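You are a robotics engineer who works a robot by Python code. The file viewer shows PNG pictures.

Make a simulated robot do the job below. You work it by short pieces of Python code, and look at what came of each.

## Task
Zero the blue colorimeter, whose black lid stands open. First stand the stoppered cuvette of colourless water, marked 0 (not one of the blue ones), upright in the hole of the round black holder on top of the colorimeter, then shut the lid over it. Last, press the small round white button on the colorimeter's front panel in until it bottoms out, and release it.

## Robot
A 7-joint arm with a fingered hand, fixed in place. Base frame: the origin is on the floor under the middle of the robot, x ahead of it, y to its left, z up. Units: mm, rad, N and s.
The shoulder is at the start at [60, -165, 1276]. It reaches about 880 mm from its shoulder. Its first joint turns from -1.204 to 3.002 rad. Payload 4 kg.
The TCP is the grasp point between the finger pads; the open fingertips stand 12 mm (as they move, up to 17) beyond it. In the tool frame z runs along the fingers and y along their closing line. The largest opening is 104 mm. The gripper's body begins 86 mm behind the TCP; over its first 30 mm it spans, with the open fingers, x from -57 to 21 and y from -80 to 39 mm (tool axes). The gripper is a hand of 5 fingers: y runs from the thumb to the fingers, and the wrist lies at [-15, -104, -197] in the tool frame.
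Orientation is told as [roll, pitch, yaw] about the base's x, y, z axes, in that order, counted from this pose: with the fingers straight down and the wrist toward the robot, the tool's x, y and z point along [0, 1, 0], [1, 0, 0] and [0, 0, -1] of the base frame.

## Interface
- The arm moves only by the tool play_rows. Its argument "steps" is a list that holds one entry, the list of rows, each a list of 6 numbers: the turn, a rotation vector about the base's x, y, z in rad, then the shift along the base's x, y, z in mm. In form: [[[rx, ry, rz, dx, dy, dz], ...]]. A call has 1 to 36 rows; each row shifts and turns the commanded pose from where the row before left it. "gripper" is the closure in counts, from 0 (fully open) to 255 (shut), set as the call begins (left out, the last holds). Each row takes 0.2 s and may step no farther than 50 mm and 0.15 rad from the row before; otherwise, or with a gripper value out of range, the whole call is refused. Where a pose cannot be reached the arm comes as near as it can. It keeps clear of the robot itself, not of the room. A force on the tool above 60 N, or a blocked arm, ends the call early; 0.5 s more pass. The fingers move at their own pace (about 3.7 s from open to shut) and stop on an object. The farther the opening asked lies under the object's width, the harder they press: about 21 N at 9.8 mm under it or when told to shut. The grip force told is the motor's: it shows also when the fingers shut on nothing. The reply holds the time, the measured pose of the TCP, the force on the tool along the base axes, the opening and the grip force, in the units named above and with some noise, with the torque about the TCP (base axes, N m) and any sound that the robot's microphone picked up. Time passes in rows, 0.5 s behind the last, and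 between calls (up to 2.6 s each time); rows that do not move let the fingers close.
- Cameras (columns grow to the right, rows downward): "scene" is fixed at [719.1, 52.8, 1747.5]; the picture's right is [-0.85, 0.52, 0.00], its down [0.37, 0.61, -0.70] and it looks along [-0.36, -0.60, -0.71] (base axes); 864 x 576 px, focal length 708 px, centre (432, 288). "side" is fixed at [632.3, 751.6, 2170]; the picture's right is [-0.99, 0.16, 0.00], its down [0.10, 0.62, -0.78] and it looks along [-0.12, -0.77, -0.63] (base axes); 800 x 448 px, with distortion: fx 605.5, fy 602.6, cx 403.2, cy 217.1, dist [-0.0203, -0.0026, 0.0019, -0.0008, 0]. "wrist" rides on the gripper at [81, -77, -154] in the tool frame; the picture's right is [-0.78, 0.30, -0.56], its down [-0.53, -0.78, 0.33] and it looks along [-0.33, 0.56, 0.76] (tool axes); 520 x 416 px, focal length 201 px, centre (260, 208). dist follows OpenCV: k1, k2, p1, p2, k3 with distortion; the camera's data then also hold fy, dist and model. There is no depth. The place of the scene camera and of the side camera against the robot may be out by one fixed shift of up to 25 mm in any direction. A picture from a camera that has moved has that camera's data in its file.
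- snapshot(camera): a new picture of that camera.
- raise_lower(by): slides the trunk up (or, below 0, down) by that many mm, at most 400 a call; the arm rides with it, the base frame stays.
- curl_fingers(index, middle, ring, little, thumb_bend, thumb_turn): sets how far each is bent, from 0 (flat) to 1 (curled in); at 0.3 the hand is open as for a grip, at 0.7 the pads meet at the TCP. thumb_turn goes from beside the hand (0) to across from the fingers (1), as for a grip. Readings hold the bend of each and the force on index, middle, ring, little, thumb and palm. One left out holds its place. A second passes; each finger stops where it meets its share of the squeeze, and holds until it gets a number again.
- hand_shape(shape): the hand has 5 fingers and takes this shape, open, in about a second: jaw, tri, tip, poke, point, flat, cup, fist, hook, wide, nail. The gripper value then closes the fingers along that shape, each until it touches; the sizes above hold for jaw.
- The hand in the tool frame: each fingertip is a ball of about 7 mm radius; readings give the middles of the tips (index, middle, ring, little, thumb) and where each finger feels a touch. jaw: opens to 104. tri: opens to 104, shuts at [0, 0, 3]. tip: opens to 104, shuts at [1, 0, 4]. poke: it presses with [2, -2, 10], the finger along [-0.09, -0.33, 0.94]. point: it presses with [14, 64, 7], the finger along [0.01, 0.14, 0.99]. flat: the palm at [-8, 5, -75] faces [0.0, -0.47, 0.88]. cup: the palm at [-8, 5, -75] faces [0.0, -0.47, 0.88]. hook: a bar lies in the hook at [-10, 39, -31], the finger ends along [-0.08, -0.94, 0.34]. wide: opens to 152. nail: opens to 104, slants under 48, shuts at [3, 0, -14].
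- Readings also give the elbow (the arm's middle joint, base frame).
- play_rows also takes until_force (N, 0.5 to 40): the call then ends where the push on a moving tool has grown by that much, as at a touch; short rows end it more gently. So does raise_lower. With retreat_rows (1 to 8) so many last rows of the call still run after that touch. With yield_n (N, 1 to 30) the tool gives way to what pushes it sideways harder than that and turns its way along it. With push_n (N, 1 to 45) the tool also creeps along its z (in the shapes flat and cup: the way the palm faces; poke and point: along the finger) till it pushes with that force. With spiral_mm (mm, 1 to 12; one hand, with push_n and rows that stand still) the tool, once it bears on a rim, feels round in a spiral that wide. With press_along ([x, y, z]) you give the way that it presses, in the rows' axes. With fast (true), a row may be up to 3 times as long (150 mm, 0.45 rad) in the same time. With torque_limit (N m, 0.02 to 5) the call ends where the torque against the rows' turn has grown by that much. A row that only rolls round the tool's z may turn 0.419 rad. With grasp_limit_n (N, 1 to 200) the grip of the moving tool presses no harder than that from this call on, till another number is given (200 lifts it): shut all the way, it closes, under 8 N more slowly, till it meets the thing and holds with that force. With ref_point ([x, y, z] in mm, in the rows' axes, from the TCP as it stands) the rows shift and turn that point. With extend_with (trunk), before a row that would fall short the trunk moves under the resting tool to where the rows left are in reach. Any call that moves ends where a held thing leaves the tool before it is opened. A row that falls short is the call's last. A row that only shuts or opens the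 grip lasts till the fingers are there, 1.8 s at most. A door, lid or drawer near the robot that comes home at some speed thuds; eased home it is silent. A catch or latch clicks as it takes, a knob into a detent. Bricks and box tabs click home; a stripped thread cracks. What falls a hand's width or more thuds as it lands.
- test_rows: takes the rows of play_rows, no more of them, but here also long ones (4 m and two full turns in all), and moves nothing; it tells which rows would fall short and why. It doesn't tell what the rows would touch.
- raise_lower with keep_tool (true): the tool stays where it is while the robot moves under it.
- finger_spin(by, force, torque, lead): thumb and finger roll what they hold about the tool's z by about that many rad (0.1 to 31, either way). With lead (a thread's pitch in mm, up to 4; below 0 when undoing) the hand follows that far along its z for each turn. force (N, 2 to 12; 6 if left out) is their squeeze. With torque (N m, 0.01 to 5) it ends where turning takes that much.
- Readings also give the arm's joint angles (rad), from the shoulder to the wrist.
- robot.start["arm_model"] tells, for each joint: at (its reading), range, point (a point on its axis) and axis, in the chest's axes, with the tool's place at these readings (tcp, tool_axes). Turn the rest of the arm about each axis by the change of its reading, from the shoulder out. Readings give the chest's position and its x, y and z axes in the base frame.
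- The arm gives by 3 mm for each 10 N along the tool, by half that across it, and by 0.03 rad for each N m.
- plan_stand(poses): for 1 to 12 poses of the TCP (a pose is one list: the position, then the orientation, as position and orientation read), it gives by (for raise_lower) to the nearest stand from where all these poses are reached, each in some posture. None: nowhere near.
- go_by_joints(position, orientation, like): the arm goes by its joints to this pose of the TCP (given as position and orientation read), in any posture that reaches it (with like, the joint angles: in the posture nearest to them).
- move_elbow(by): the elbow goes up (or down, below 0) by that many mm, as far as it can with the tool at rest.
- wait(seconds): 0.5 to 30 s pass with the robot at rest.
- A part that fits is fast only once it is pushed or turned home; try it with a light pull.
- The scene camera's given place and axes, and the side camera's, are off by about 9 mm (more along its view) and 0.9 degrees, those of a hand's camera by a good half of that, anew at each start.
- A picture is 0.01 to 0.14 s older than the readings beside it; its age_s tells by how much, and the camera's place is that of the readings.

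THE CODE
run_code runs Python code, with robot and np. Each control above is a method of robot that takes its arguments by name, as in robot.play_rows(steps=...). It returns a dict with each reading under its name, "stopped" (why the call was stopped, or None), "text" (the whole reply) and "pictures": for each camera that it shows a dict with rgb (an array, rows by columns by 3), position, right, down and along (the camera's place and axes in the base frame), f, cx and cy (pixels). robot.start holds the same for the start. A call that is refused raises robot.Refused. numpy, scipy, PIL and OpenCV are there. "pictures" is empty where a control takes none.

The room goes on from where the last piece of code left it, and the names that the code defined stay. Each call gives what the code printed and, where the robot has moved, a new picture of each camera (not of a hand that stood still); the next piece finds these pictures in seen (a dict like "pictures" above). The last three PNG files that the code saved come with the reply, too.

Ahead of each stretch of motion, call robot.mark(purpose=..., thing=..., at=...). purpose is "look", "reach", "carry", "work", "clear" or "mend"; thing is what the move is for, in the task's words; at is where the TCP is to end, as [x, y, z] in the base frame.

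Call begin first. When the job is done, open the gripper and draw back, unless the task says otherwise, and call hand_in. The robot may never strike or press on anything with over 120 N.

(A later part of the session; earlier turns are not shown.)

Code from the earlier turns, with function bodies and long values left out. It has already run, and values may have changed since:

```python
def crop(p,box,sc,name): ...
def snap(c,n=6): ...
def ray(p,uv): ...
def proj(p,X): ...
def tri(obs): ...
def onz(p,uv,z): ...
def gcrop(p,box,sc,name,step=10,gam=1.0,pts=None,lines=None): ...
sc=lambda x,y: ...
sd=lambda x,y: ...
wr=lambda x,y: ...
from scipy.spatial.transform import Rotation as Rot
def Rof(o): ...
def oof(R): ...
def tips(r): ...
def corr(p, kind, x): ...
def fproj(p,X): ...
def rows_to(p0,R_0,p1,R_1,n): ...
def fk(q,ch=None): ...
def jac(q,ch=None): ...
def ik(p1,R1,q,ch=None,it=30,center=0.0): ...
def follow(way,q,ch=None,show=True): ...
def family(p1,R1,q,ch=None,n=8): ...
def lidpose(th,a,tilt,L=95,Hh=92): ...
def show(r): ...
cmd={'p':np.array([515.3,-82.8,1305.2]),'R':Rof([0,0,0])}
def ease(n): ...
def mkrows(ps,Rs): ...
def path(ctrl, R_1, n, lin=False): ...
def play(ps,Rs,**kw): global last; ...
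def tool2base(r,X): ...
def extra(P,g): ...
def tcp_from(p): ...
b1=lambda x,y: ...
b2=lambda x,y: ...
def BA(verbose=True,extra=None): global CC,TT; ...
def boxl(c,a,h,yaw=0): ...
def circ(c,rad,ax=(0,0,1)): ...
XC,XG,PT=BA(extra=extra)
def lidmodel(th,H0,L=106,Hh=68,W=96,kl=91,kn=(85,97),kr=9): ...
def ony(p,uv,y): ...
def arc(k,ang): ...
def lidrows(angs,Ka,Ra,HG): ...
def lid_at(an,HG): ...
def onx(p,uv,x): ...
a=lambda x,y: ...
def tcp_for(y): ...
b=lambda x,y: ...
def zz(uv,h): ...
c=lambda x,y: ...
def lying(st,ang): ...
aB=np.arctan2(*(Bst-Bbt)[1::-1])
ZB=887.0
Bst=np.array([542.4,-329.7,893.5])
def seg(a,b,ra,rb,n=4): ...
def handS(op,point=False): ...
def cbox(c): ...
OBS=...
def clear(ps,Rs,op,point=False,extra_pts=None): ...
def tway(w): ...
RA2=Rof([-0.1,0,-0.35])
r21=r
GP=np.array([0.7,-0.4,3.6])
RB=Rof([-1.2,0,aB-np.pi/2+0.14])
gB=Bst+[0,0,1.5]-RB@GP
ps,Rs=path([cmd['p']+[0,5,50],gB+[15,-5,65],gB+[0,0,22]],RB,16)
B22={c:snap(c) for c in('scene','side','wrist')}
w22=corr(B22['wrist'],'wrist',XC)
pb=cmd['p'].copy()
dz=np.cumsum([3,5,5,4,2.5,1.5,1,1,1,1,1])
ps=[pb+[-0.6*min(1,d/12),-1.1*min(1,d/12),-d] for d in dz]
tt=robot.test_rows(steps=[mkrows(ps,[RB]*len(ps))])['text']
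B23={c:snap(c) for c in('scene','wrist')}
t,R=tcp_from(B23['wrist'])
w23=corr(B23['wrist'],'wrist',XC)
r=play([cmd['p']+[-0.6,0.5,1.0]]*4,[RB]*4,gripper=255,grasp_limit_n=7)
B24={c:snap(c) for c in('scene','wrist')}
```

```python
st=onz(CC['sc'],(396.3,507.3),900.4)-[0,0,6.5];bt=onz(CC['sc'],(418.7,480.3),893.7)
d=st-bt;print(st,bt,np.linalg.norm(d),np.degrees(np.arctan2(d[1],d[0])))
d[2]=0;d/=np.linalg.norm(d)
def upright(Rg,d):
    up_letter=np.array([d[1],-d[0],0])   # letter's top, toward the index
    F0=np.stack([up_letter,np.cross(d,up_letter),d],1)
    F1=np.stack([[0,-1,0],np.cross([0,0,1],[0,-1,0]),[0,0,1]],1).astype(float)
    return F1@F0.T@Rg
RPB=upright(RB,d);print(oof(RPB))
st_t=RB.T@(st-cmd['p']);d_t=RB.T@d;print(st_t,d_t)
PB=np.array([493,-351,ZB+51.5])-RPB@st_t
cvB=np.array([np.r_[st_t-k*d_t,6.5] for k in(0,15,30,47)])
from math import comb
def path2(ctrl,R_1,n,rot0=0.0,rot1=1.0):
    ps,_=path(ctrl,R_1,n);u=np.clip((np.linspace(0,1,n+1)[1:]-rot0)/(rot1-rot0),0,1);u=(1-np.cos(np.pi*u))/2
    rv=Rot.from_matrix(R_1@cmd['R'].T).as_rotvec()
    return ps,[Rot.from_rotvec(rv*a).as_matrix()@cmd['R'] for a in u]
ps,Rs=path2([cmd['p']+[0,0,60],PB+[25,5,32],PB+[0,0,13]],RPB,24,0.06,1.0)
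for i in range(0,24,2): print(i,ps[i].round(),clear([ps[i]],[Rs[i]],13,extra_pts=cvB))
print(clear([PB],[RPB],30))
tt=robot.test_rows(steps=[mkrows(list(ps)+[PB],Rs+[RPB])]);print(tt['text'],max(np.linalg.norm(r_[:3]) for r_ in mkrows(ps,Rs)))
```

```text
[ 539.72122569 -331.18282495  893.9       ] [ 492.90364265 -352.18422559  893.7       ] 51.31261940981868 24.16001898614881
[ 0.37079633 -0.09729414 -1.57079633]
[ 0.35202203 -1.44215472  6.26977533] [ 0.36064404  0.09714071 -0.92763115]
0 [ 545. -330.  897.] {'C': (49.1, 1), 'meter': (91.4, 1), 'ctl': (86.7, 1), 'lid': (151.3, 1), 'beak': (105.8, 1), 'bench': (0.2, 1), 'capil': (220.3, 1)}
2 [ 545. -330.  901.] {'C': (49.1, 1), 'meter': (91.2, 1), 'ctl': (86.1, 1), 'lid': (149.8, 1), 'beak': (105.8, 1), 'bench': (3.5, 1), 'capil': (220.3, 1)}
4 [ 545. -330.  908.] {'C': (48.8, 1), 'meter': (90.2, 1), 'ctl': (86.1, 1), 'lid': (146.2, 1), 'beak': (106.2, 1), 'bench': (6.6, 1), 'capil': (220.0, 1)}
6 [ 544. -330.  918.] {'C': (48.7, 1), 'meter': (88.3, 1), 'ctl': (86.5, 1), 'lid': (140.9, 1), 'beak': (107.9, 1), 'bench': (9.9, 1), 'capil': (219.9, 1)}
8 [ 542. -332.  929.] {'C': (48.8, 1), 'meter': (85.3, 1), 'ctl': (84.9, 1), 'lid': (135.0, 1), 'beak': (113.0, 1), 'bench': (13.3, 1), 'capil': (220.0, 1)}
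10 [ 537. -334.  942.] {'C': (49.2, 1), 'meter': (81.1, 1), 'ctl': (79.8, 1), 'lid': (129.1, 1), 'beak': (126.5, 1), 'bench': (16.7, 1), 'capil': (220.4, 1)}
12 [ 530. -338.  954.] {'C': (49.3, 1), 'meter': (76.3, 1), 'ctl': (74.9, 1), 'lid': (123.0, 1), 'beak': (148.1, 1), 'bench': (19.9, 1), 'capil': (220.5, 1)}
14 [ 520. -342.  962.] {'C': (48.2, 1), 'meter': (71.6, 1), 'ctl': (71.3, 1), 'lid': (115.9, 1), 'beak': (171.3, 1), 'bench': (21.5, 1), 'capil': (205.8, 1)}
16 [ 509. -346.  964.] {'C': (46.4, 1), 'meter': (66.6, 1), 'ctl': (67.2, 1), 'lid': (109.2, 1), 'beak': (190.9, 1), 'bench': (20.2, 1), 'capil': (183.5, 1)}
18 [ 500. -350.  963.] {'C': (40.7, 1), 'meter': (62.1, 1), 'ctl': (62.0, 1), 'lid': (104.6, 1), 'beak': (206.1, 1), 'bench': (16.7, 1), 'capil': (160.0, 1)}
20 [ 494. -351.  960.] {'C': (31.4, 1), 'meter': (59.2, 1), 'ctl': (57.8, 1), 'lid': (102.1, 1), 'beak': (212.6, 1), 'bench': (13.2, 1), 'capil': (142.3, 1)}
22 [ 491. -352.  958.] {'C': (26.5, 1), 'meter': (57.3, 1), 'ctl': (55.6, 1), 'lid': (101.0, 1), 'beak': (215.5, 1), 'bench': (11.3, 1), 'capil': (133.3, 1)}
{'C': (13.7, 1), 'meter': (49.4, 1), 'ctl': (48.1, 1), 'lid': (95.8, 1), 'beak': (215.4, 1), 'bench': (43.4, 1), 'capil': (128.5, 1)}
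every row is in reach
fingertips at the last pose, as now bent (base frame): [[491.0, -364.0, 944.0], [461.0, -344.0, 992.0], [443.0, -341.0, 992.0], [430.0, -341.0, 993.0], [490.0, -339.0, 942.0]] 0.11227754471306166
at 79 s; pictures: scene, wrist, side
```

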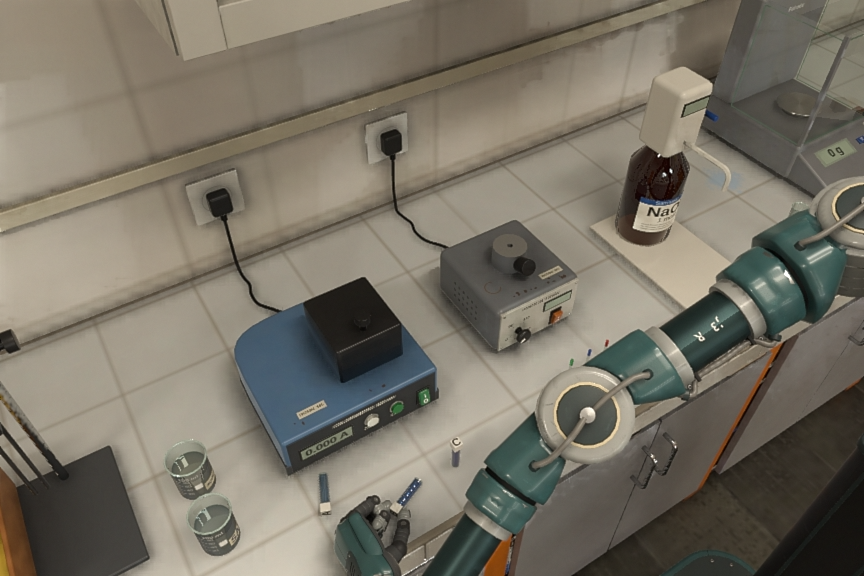

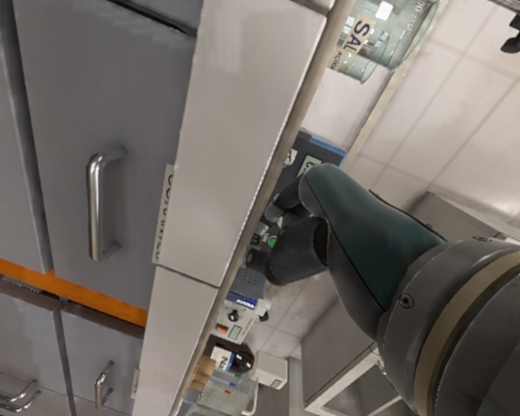

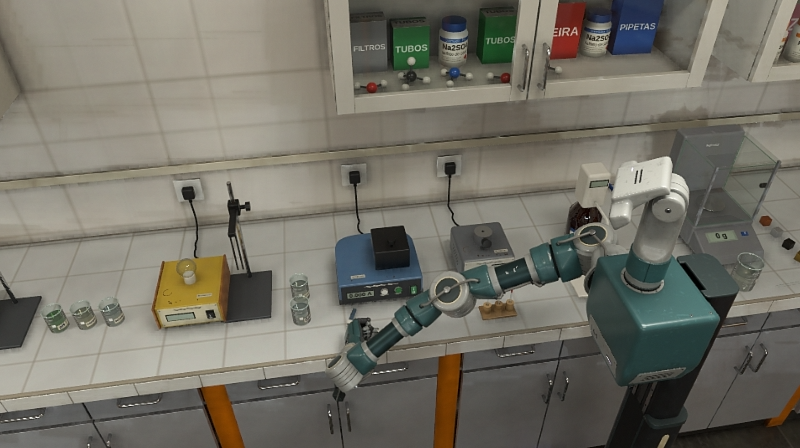

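```python
robot.mark(purpose='mend',thing='blue cuvette B, stand it up in its place',at=PB.round(1).tolist())
r=play([cmd['p']]*2+list(ps),[cmd['R']]*2+Rs);r25=r
B25={c:snap(c) for c in('scene','side','wrist')}
t,R=tcp_from(B25['wrist']);print(t,oof(R))
w25=corr(B25['wrist'],'wrist',XC)
gcrop(B25['wrist'],(200,205,290,285),12,'a.png',gam=0.8)
gcrop(B25['scene'],(380,430,470,510),10,'b.png',gam=0.8)
gcrop(B25['side'],(370,290,430,345),16,'c.png',gam=0.8)
```

```text
stopped None
  time_s 85.1
  position [487.8, -351.6, 958.6]
  orientation [0.368, -0.094, -1.575]
  force [0.2, 0.8, -0.5]
  wrist_torque [-0.03, 0.0, -0.02]
  opening 13.4
  grip_force 2.9
  bend [0.66, 0.98, 0.99, 1.0, 0.66, 1.0]
  finger forces [1.8, 0.0, 0.0, 0.1, 1.8, 0.0]
  fingertips [[1.8, 12.6, 3.3], [-8.7, -3.2, -53.8], [-24.7, -5.6, -61.5], [-36.6, -5.5, -66.5], [-0.5, -13.0, 2.6]]
  joint angles [1.492, 1.117, -1.965, 2.049, -2.487, 1.686, -0.37]
  elbow [224.2, -461.9, 1254.2]
  chest position [2.5, -4.6, 1275.9]
 * touch [[0.9, 6.6, 2.8], None, None, None, [0.1, -7.0, 2.8]]
 * joints allow a turn about the tool's z of [3.84, -0.524]
cmd [ 490.4 -351.9  957.3] [ 0.371 -0.097 -1.571]
[ 490.06816423 -352.6420769   957.94742062] [ 0.37082757 -0.0960189  -1.57530182]
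at 85 s; pictures: scene, wrist, side, a.png, b.png, c.png
```

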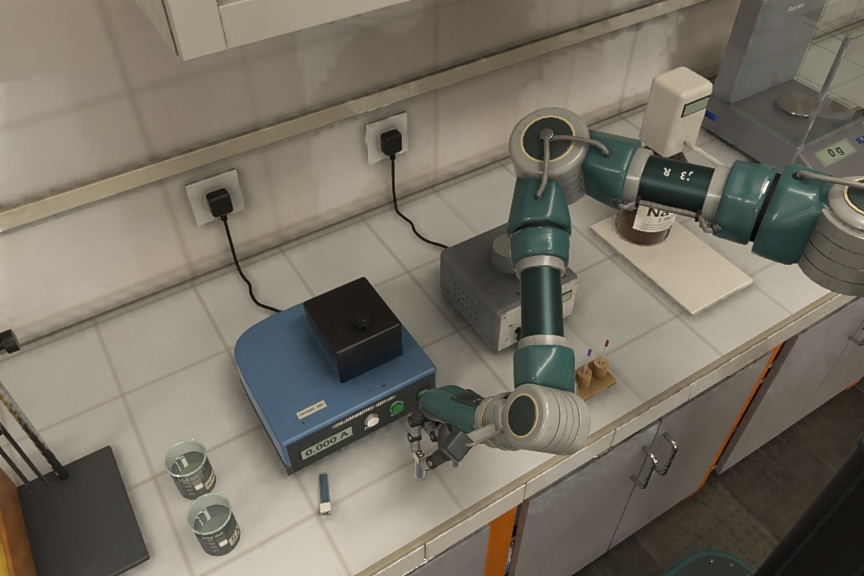

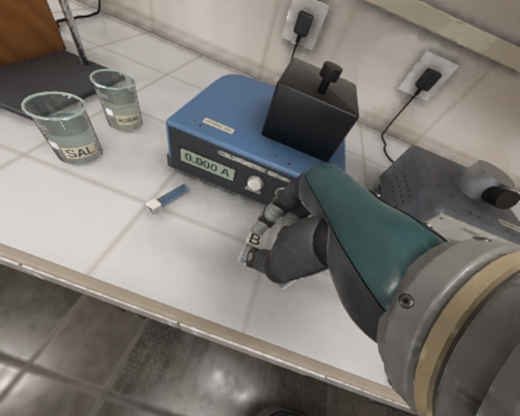

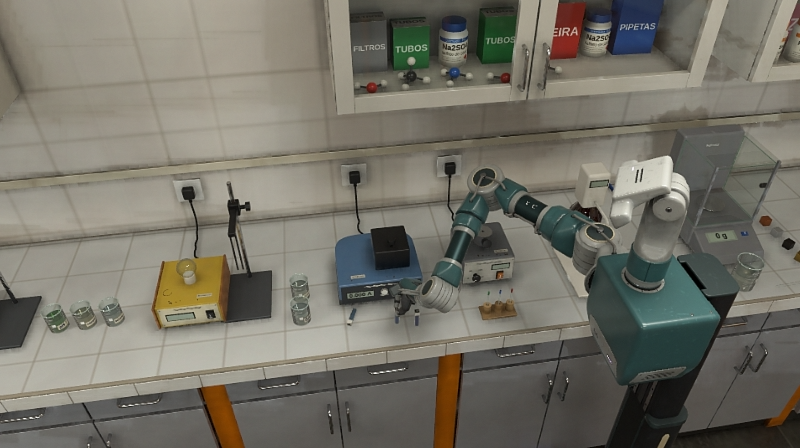

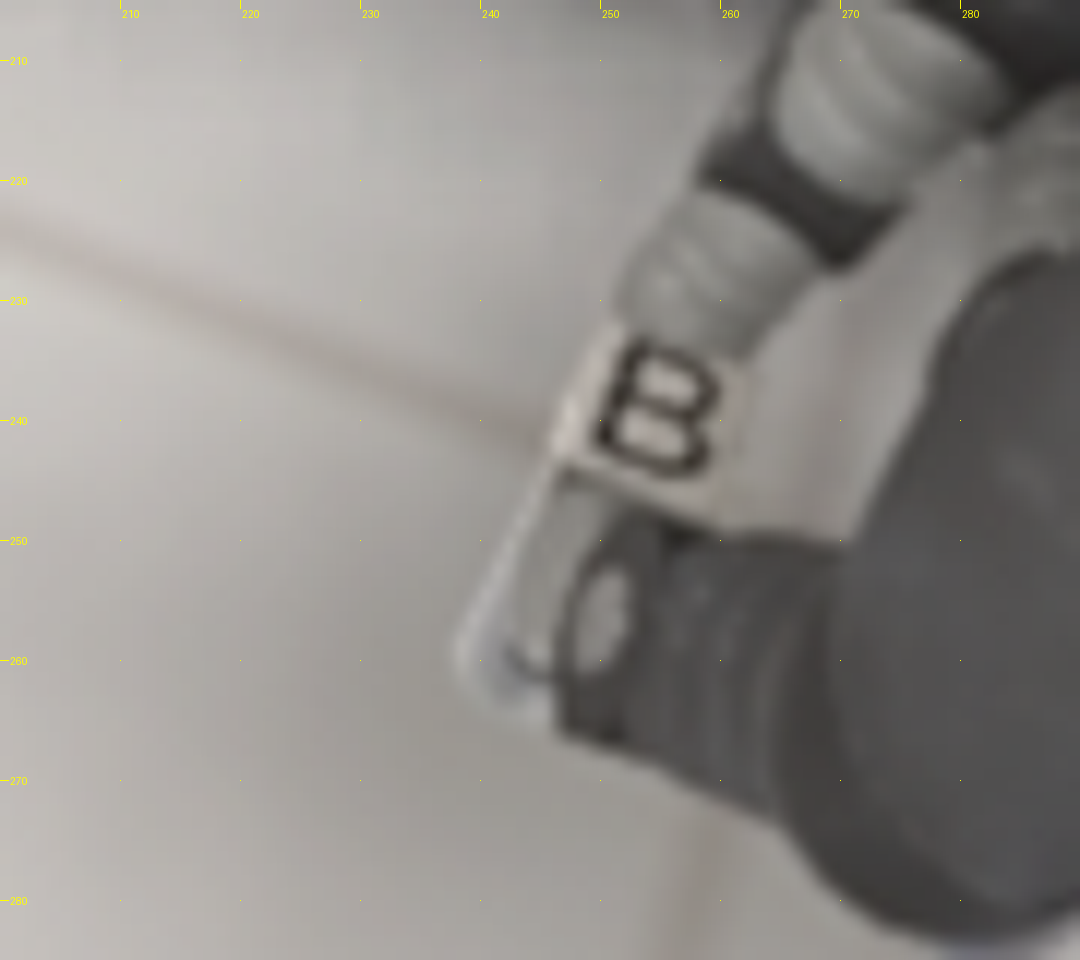

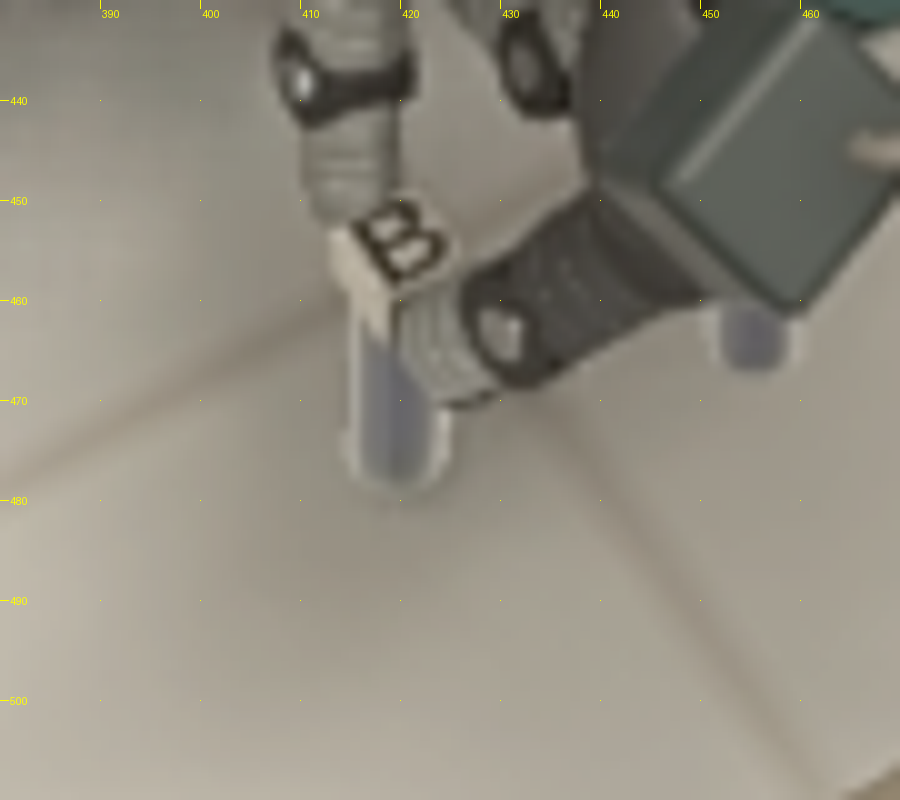

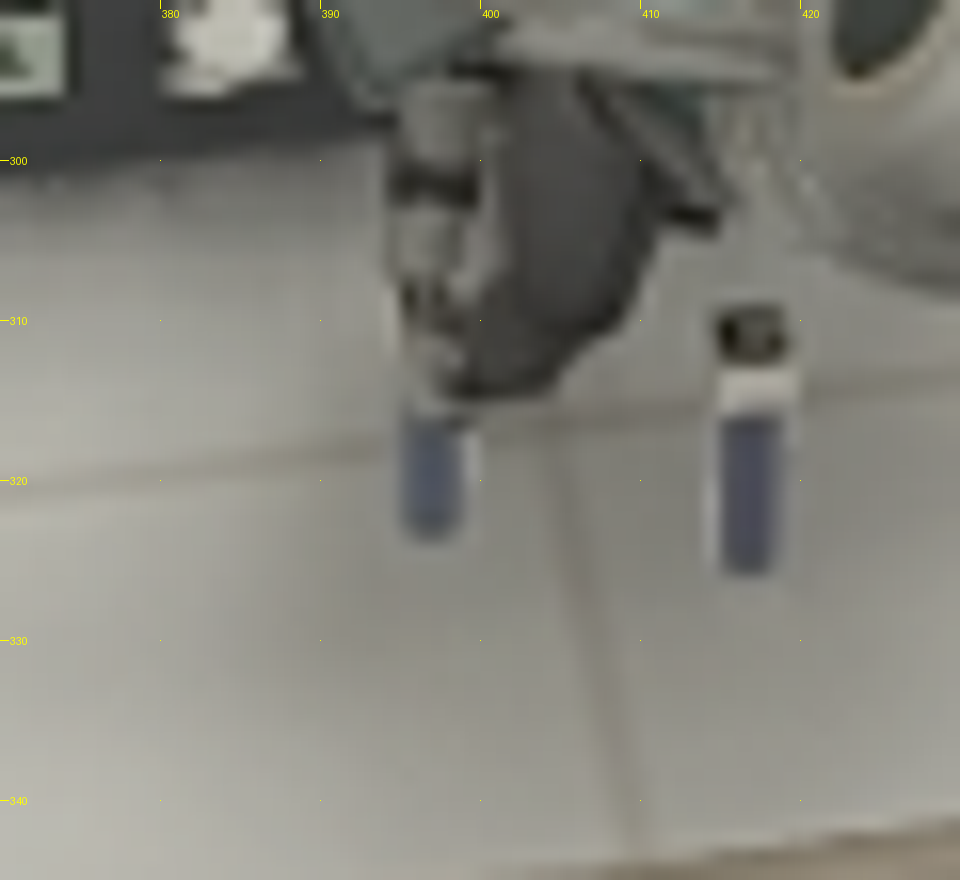

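```python
top=tri([(w25,(200+655/12,205+411/12)),(CC['sc'],(419.9,454.3))]);bot=tri([(w25,(200+520/12,205+655/12)),(CC['sc'],(419.8,474.8))])
print(top,bot,top[0]-bot[0])
for L in(56.5,57.5):
  for p,uv in((w25,(200+520/12,205+655/12)),(CC['sc'],(419.8,474.8))):
    o,dd=ray(p,uv);bb=(top[0]-o)@dd;X=o+dd*(bb+np.sqrt(L*L-np.linalg.norm(top[0]-o)**2+bb*bb));print(L,X.round(1),(top[0]-X).round(1))
Ls=boxl(top[0],13,11)+[circ(top[0]-[0,0,57],6.3)]
gcrop(B25['wrist'],(225,220,275,275),16,'a.png',gam=0.8,lines=[fproj(w25,L) for L in Ls])
gcrop(B25['scene'],(400,440,440,490),16,'b.png',gam=0.8,lines=[fproj(CC['sc'],L) for L in Ls])
```

```text
(array([ 492.91422246, -347.30275234,  968.48507666]), [0.3, 0.3]) (array([ 492.84557375, -349.57511166,  913.34028435]), [0.6, 0.6]) [ 0.06864871  2.27235932 55.14479231]
56.5 [ 492.9 -350.7  912.1] [ 0.1  3.4 56.4]
56.5 [ 492.4 -349.6  912. ] [ 0.5  2.3 56.5]
57.5 [ 492.8 -351.2  911.1] [ 0.1  3.9 57.4]
57.5 [ 492.2 -350.1  911.1] [ 0.7  2.8 57.4]
at 85 s; pictures: a.png, b.png
```

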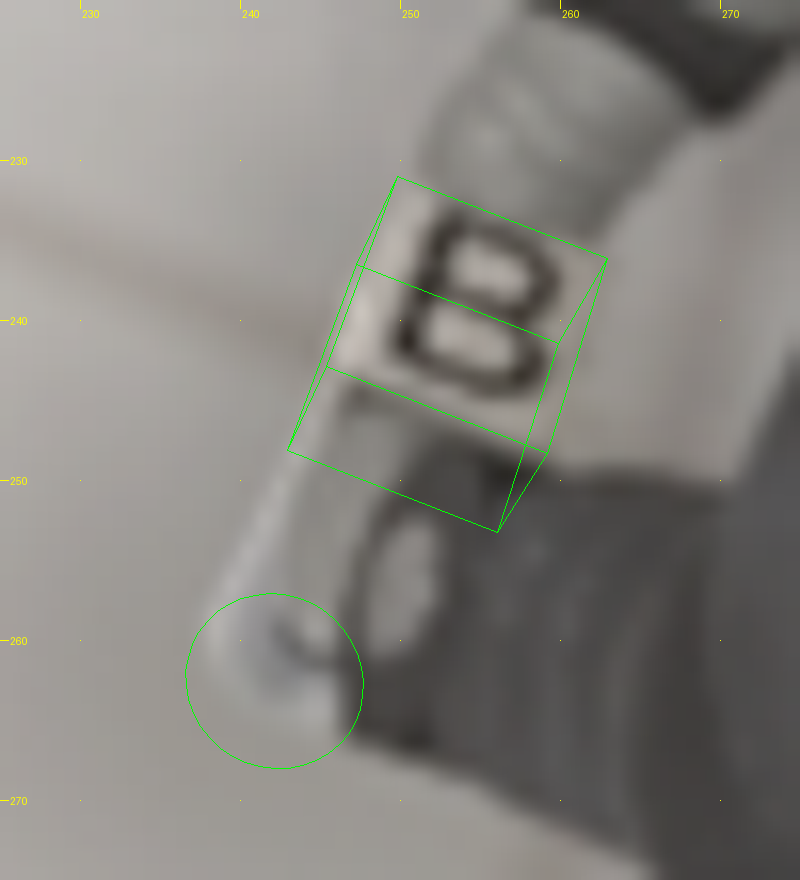

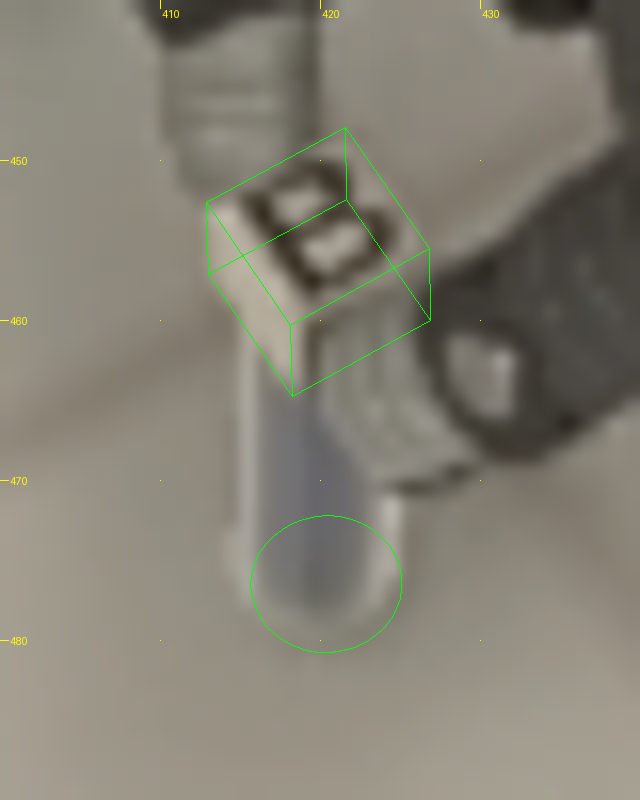

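```python
RPB2=Rot.from_rotvec([0.04,0,0]).as_matrix()@RPB
pb=cmd['p'].copy()
dz=np.cumsum([2.5,3.5,3,2,1.3,1,1,1,1,1,1])
ps=[pb+[0.7*min(1,d/9),0,-d] for d in dz]
Rs=[Rot.from_rotvec([0.04*min(1,d/9),0,0]).as_matrix()@RPB for d in dz]
r=play(ps,Rs,until_force=1.5);r26=r
B26={c:snap(c) for c in('scene','side','wrist')}
t,R=tcp_from(B26['wrist']);print(t,oof(R))
w26=corr(B26['wrist'],'wrist',XC)
gcrop(B26['wrist'],(225,220,275,275),14,'a.png',gam=0.8)
gcrop(B26['scene'],(400,440,470,500),14,'b.png',gam=0.8)
gcrop(B26['side'],(370,290,430,345),14,'c.png',gam=0.8)
```

```text
stopped stopped in row 10: the force on the tool changed by as much as was asked; the commanded pose now lies on the row's line, as far along as the tool got
  time_s 87.6
  position [489.5, -352.0, 944.3]
  orientation [0.375, -0.061, -1.575]
  force [0.4, 0.4, 0.7]
  wrist_torque [-0.02, 0.02, 0.01]
  opening 13.4
  grip_force 2.6
  bend [0.66, 0.98, 0.99, 1.0, 0.66, 1.0]
  finger forces [2.0, 0.0, 0.0, 0.0, 1.9, 0.0]
  fingertips [[1.8, 12.6, 3.3], [-8.7, -3.2, -53.8], [-24.7, -5.6, -61.5], [-36.6, -5.5, -66.5], [-0.5, -13.0, 2.6]]
  joint angles [1.463, 1.117, -1.963, 2.026, -2.498, 1.632, -0.351]
  elbow [222.7, -461.8, 1249.8]
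  chest position [2.3, -4.6, 1275.9]
 * touch [[1.3, 6.3, 3.2], None, None, None, [0.7, -6.4, 2.7]]
 * joints allow a turn about the tool's z of [3.84, -0.524]
 * stopped in row 10 the force on the tool changed by as much as was asked; the commanded pose now lies on the row's line, as far along as the tool got
cmd [ 489.5 -352.   944.3] [ 0.375 -0.061 -1.575]
[ 489.96000419 -351.53862719  943.51807697] [ 0.37513593 -0.0588317  -1.57624268]
at 88 s; pictures: scene, wrist, side, a.png, b.png, c.png
```

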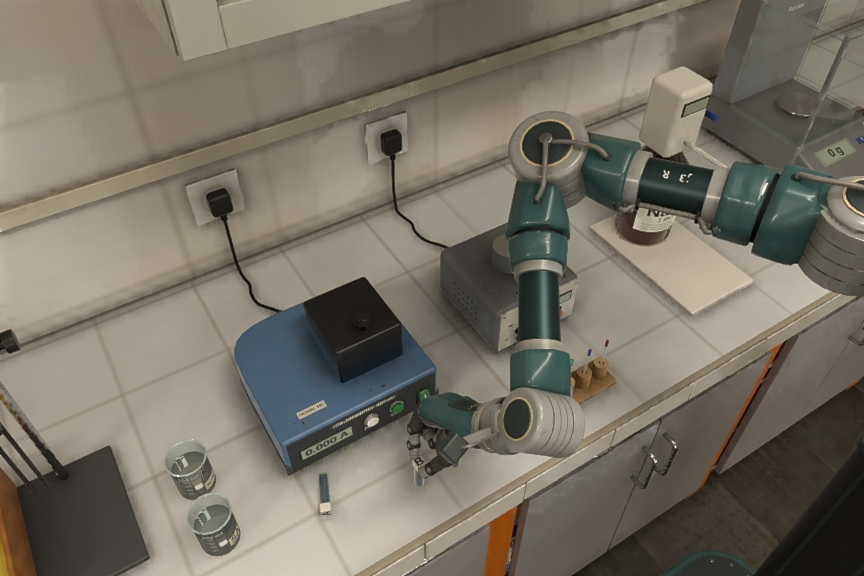

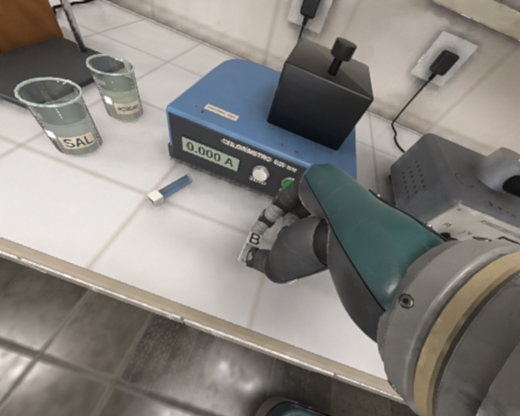

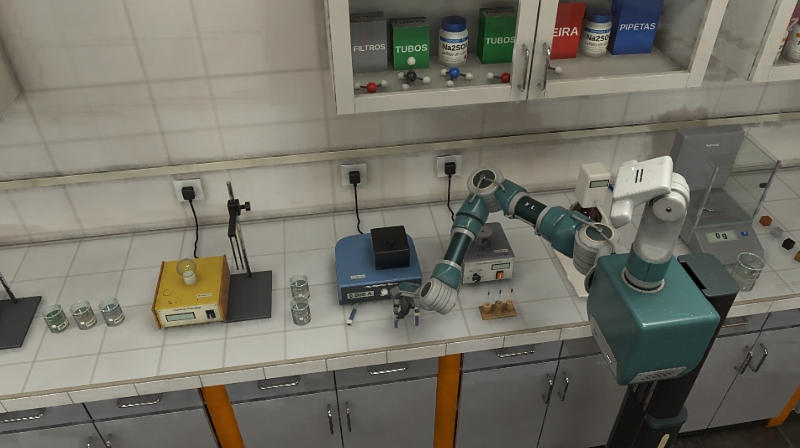

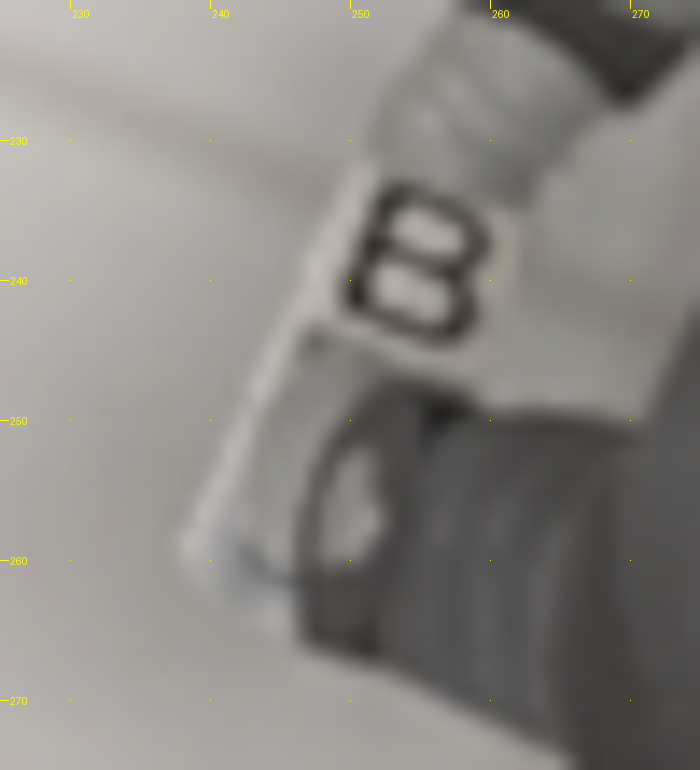

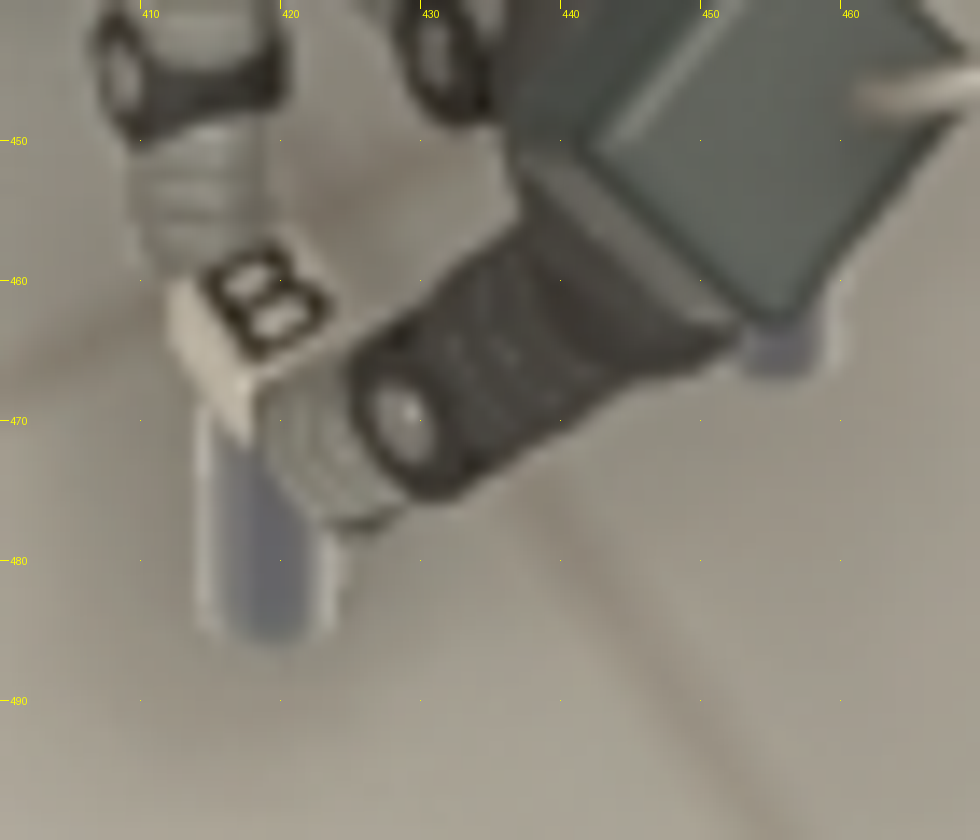

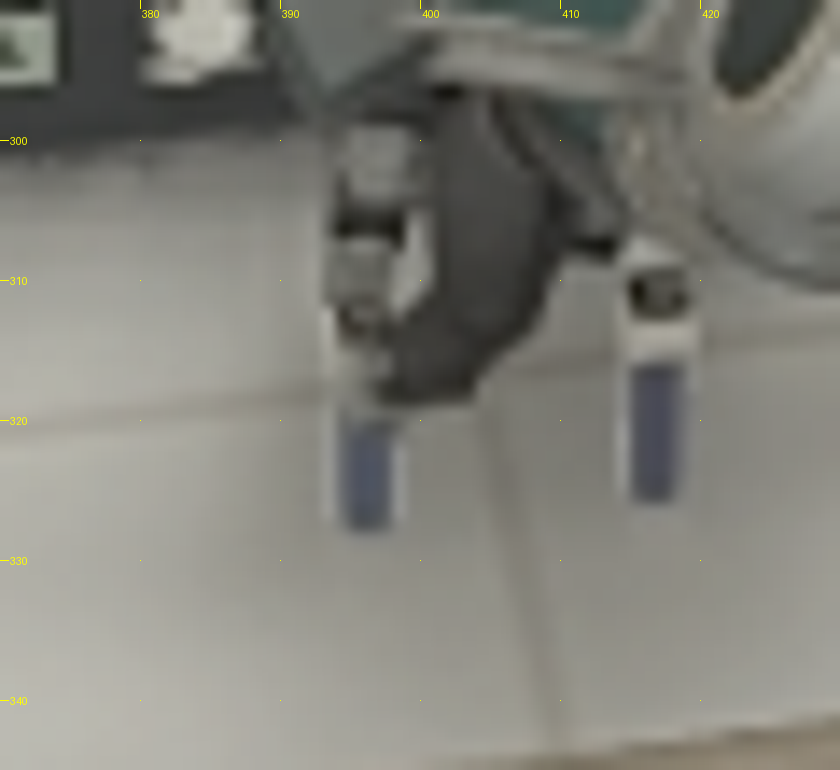

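```python
gcrop(B26['scene'],(300,465,350,525),16,'a.png',gam=0.9)
gcrop(B26['wrist'],(138,165,200,215),16,'b.png',gam=0.9)
```

```text
at 88 s; pictures: a.png, b.png
```

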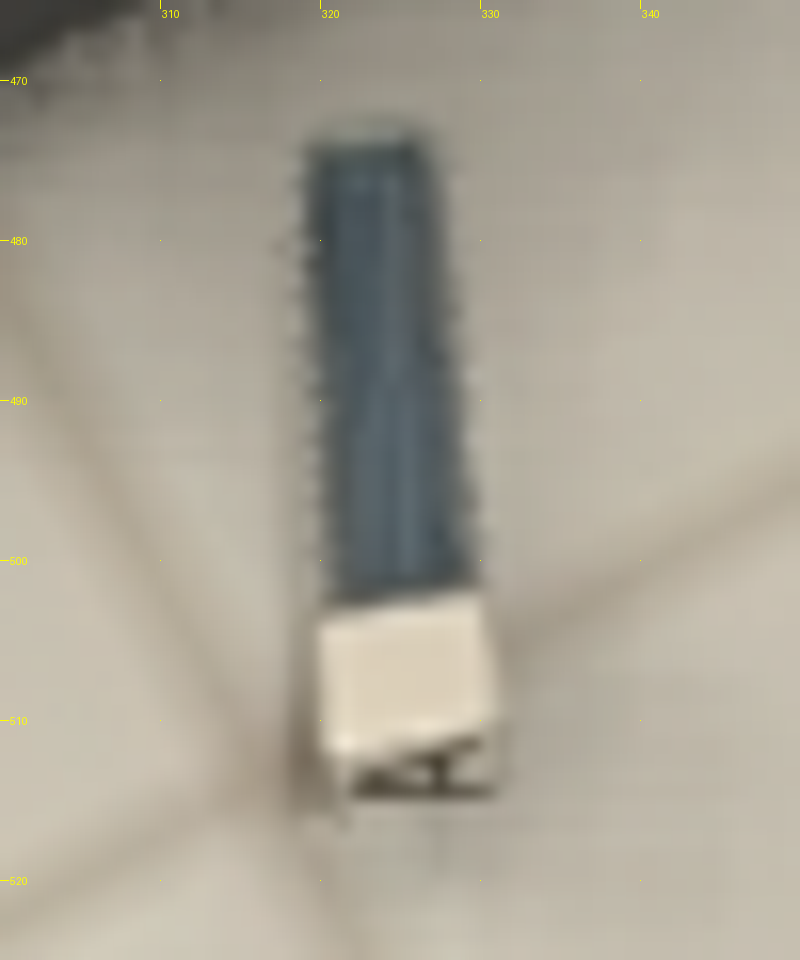

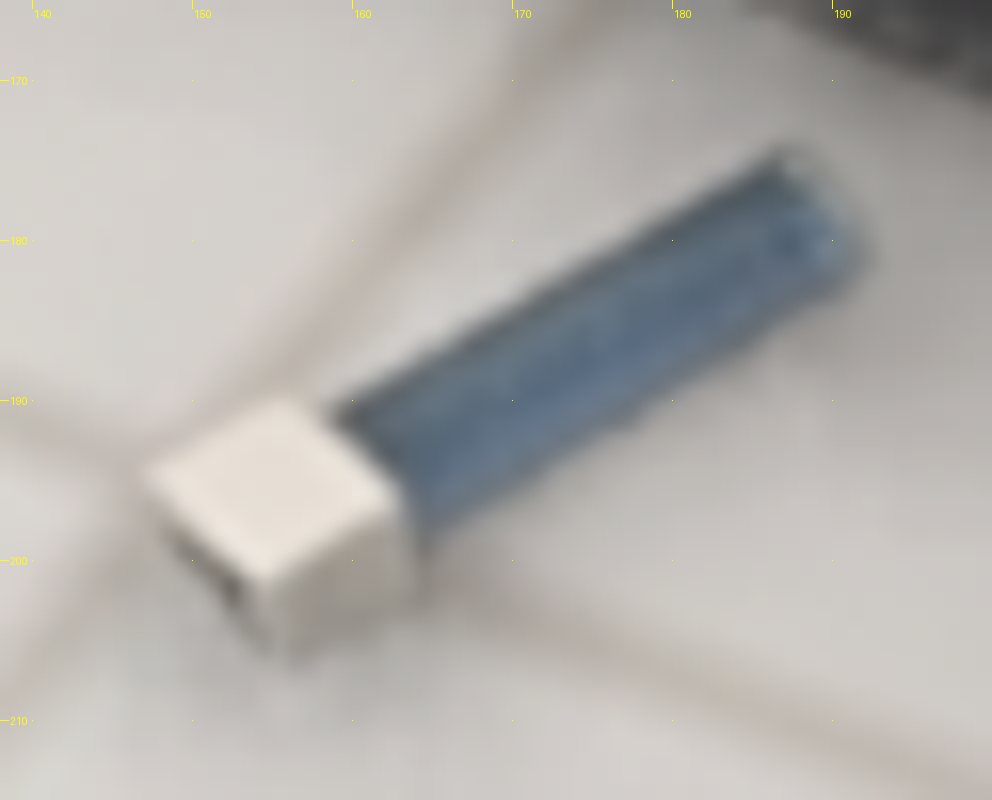

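```python
As2=onz(CC['sc'],(325.4,507.3),900)-[0,0,6.5];Ab2=onz(CC['sc'],(322.9,474.5),893.3)
As3=onz(w26,(155.0,195.3),900)-[0,0,6.5];Ab3=onz(w26,(189.7,178.6),893.3)
print(As2,As3,[np.degrees(np.arctan2(*(a_-b_)[1::-1])) for a_,b_ in((As2,Ab2),(As3,Ab3))])
As=(As2+As3)/2;aA2=np.mean([np.arctan2(*(a_-b_)[1::-1]) for a_,b_ in((As2,Ab2),(As3,Ab3))])
OBS['B']=cbox(onz(CC['sc'],(419.2,461.6),943.6));print(OBS['B'])
cmd['p']=np.array([489.9,-351.8,943.9]);cmd['R']=RPB2.copy()
RA3=Rof([-1.22,0,aA2-np.pi/2]);gA=As+[0,0,1]-RA3@GP
ps,Rs=path2([cmd['p']+[0,0,75],[570,-365,1010],gA+[3,12,60],gA+[0,0,16]],RA3,26,0.16,1.0)
for i in range(1,26,2): print(i,ps[i].round(),clear([ps[i]],[Rs[i]],33))
print(clear([gA],[RA3],33))
tt=robot.test_rows(steps=[mkrows(list(ps)+[gA-[0,0,3]],Rs+[RA3])]);print(tt['text'],max(np.linalg.norm(r_[:3]) for r_ in mkrows(ps,Rs)))
assert tt['text'].startswith('every') and min(v[0] for v in clear(ps,Rs,33).values())>7
robot.mark(purpose='clear',thing='blue cuvette B, standing again',at=(cmd['p']+[0,0,40]).round(1).tolist())
r=play([cmd['p']]*2,[cmd['R']]*2,gripper=172)
assert r['opening']>28
robot.mark(purpose='mend',thing='knocked-over blue cuvette A',at=gA.round(1).tolist())
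r=play(ps,Rs);r27=r
B27={c:snap(c) for c in('scene','side','wrist')}
t,R=tcp_from(B27['wrist']);print(t,oof(R),gA)
w27=corr(B27['wrist'],'wrist',XC)
gcrop(B27['wrist'],(205,205,295,295),10,'a.png',gam=0.8,lines=[fproj(w27,L) for L in lying(As,aA2)])
```

```text
[ 618.4855533  -380.39853556  893.5       ] [ 618.74871952 -382.27603159  893.5       ] [np.float64(68.63349354328321), np.float64(67.88674610670324)]
(array([ 485.49959029, -357.58212224,  887.        ]), array([ 498.49959029, -344.58212224,  944.        ]))
1 [ 490. -352.  947.] {'C': (15.9, 1), 'meter': (47.3, 1), 'ctl': (46.7, 1), 'lid': (93.5, 1), 'beak': (215.8, 1), 'bench': (46.8, 1), 'capil': (128.9, 1), 'B': (7.5, 1)}
3 [ 491. -352.  956.] {'C': (24.2, 1), 'meter': (49.2, 1), 'ctl': (50.3, 1), 'lid': (93.4, 1), 'beak': (215.0, 1), 'bench': (55.7, 1), 'capil': (132.3, 1), 'B': (9.0, 1)}
5 [ 494. -353.  969.] {'C': (38.5, 1), 'meter': (54.6, 1), 'ctl': (56.4, 1), 'lid': (93.3, 1), 'beak': (211.0, 1), 'bench': (69.0, 1), 'capil': (142.1, 1), 'B': (17.1, 1)}
7 [ 505. -354.  985.] {'C': (60.1, 1), 'meter': (60.7, 1), 'ctl': (62.7, 1), 'lid': (93.4, 1), 'beak': (200.1, 1), 'bench': (82.9, 1), 'capil': (164.6, 1), 'B': (28.9, 1)}
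9 [ 525. -357.  994.] {'C': (82.5, 1), 'meter': (63.6, 1), 'ctl': (66.6, 1), 'lid': (94.2, 1), 'beak': (180.0, 1), 'bench': (90.3, 1), 'capil': (197.5, 1), 'B': (40.2, 1)}
11 [ 549. -360.  992.] {'C': (99.6, 1), 'meter': (61.4, 1), 'ctl': (72.4, 1), 'lid': (98.8, 1), 'beak': (153.2, 1), 'bench': (87.8, 1), 'capil': (231.4, 1), 'B': (50.2, 1)}
13 [ 572. -364.  984.] {'C': (114.8, 1), 'meter': (57.5, 1), 'ctl': (82.3, 1), 'lid': (100.3, 1), 'beak': (118.9, 1), 'bench': (78.3, 1), 'capil': (257.4, 1), 'B': (60.6, 1)}
15 [ 592. -367.  970.] {'C': (127.8, 1), 'meter': (54.8, 1), 'ctl': (94.7, 1), 'lid': (112.5, 1), 'beak': (84.4, 1), 'bench': (65.0, 1), 'capil': (277.4, 1), 'B': (71.2, 1)}
17 [ 607. -370.  953.] {'C': (138.2, 1), 'meter': (53.9, 1), 'ctl': (97.7, 1), 'lid': (130.1, 1), 'beak': (56.1, 1), 'bench': (50.3, 1), 'capil': (288.9, 1), 'B': (80.9, 1)}
19 [ 616. -373.  937.] {'C': (144.9, 1), 'meter': (52.9, 1), 'ctl': (97.8, 1), 'lid': (144.9, 1), 'beak': (41.7, 1), 'bench': (36.4, 1), 'capil': (293.8, 1), 'B': (87.7, 1)}
21 [ 620. -376.  924.] {'C': (146.5, 1), 'meter': (51.7, 1), 'ctl': (96.1, 1), 'lid': (145.1, 1), 'beak': (37.7, 1), 'bench': (25.1, 1), 'capil': (293.6, 1), 'B': (89.4, 1)}
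23 [ 620. -378.  915.] {'C': (145.5, 1), 'meter': (50.7, 1), 'ctl': (94.1, 1), 'lid': (144.9, 1), 'beak': (37.3, 1), 'bench': (18.1, 1), 'capil': (291.5, 1), 'B': (88.7, 1)}
25 [ 620. -379.  912.] {'C': (144.8, 1), 'meter': (50.2, 1), 'ctl': (93.3, 1), 'lid': (144.7, 1), 'beak': (37.6, 1), 'bench': (15.7, 1), 'capil': (290.3, 1), 'B': (87.9, 1)}
{'C': (144.8, 1), 'meter': (50.2, 1), 'ctl': (95.9, 1), 'lid': (151.8, 1), 'beak': (37.6, 1), 'bench': (-0.3, 1), 'capil': (290.3, 1), 'B': (87.9, 1)}
every row is in reach
fingertips at the last pose, as now bent (base frame): [[631.0, -386.0, 891.0], [635.0, -333.0, 920.0], [632.0, -331.0, 938.0], [633.0, -330.0, 951.0], [607.0, -377.0, 892.0]] 0.13469426466257778
stopped None
  time_s 89.2
  position [489.5, -350.2, 943.6]
  orientation [0.375, -0.061, -1.575]
  force [-0.4, 0.5, -0.3]
  wrist_torque [-0.02, -0.01, -0.01]
  opening 34.6
  grip_force 0.0
  bend [0.56, 0.93, 0.95, 0.97, 0.57, 1.0]
  finger forces [0.0, 0.0, 0.0, 0.0, 0.0, 0.0]
  fingertips [[0.1, 24.4, 4.2], [-8.8, -3.8, -48.1], [-25.2, -7.5, -56.2], [-37.1, -6.6, -62.8], [0.9, -25.0, 3.4]]
  joint angles [1.463, 1.119, -1.963, 2.03, -2.498, 1.632, -0.351]
  elbow [223.1, -462.3, 1249.5]
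  chest position [2.4, -4.6, 1275.9]
 * mean force [0.28, 0.2, 0.13]
 * joints allow a turn about the tool's z of [3.84, -0.524]
cmd [ 489.9 -351.8  943.9] [ 0.371 -0.057 -1.571]
stopped None
  time_s 94.9
  position [618.9, -377.1, 911.8]
  orientation [-1.222, -0.001, -0.378]
  force [0.0, -0.6, 0.2]
  wrist_torque [0.01, 0.01, 0.0]
  opening 35.0
  grip_force 0.0
  bend [0.56, 0.93, 0.95, 0.96, 0.57, 1.0]
  finger forces [0.0, 0.1, 0.0, 0.0, 0.0, 0.0]
  fingertips [[0.1, 24.4, 4.2], [-8.8, -3.8, -48.1], [-25.2, -7.5, -56.2], [-36.9, -7.7, -62.2], [0.9, -25.0, 3.4]]
  joint angles [1.396, 0.398, -2.279, 1.023, -2.456, 1.578, -2.143]
  elbow [375.3, -281.6, 1206.7]
  chest position [4.5, -3.9, 1274.7]
 * joints allow a turn about the tool's z of [0.698, -0.698]
cmd [ 620.2 -378.6  912.4] [-1.22   0.    -0.379]
[ 620.17774056 -377.67737719  911.55750688] [-1.22113532 -0.00374312 -0.37766041] [ 620.1517978  -378.56858243  896.39449424]
at 95 s; pictures: scene, wrist, side, a.png
```

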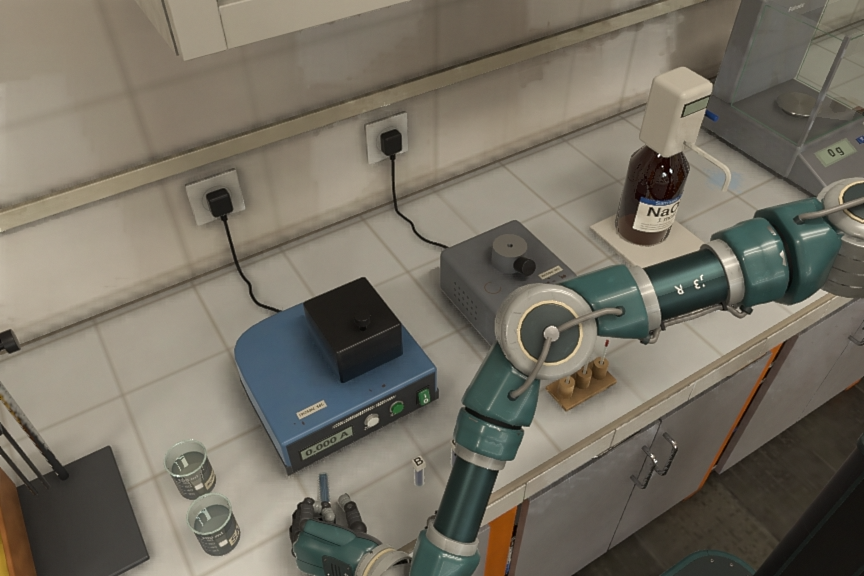

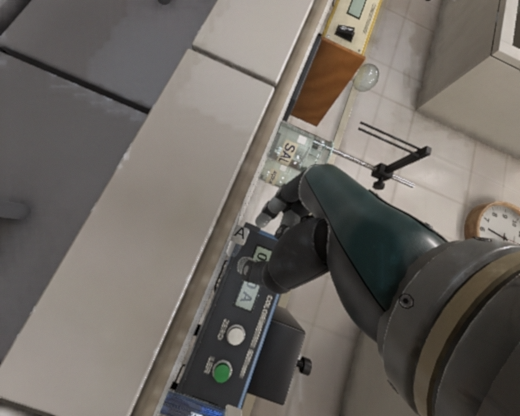

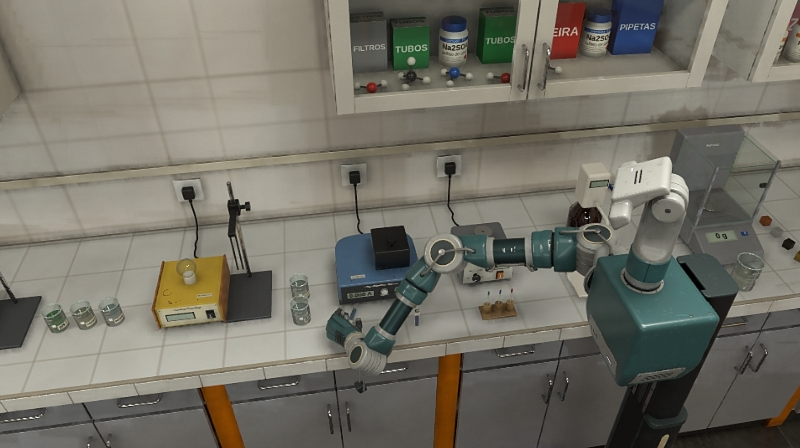

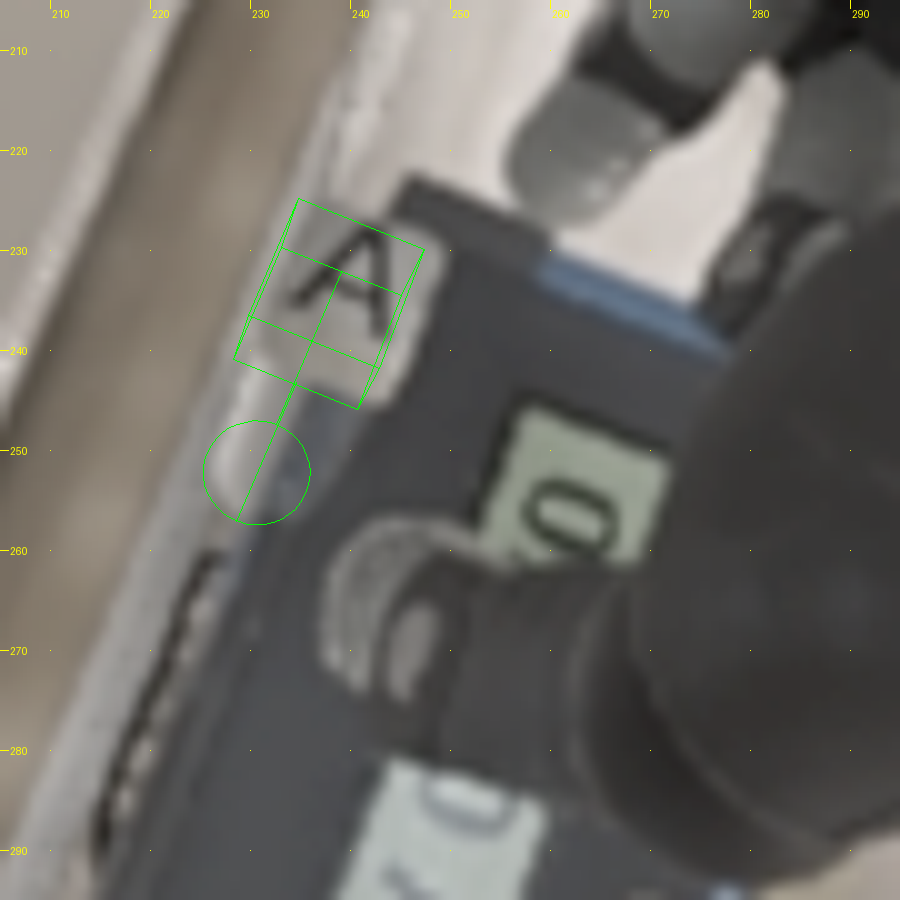

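```python
pb=cmd['p'].copy()
dz=np.cumsum([2.5,4,3.5,2,1.3,1,0.7])
ps=[pb+[0.0,-2.0*min(1,d/9),-d] for d in dz]
r=play(ps,[RA3]*len(ps),until_force=2.5);r28=r
B28={c:snap(c) for c in('scene','wrist')}
t,R=tcp_from(B28['wrist']);print(t,oof(R),t+R@GP,tool2base(r,GP))
w28=corr(B28['wrist'],'wrist',XC)
gcrop(B28['wrist'],(220,205,300,285),10,'a.png',gam=0.8,pts=fproj(w28,np.array([t+R@GP])))
gcrop(B28['scene'],(285,465,365,545),10,'b.png',gam=0.8)
```

```text
stopped None
  time_s 96.7
  position [620.1, -380.3, 896.4]
  orientation [-1.22, -0.002, -0.378]
  force [0.4, -0.7, -0.8]
  wrist_torque [0.0, 0.01, 0.03]
  opening 35.0
  grip_force 0.0
  bend [0.56, 0.93, 0.95, 0.96, 0.57, 1.0]
  finger forces [0.1, 0.0, 0.0, 0.0, 0.0, 0.0]
  fingertips [[0.1, 24.4, 4.2], [-8.8, -3.8, -48.1], [-25.2, -7.5, -56.2], [-36.9, -7.7, -62.2], [0.9, -25.0, 3.4]]
  joint angles [1.361, 0.38, -2.283, 0.97, -2.457, 1.548, -2.138]
  elbow [369.1, -276.6, 1195.1]
  chest position [4.6, -3.9, 1274.7]
 * joints allow a turn about the tool's z of [0.698, -0.698]
cmd [ 620.2 -380.6  897.4] [-1.22   0.    -0.379]
[ 619.74833222 -380.13705456  896.22627618] [-1.21829789 -0.00320164 -0.37669827] [ 618.22809267 -382.90917694  894.3251688 ] [ 618.57282856 -383.07229535  894.50470955]
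at 97 s; pictures: scene, wrist, side, a.png, b.png
```

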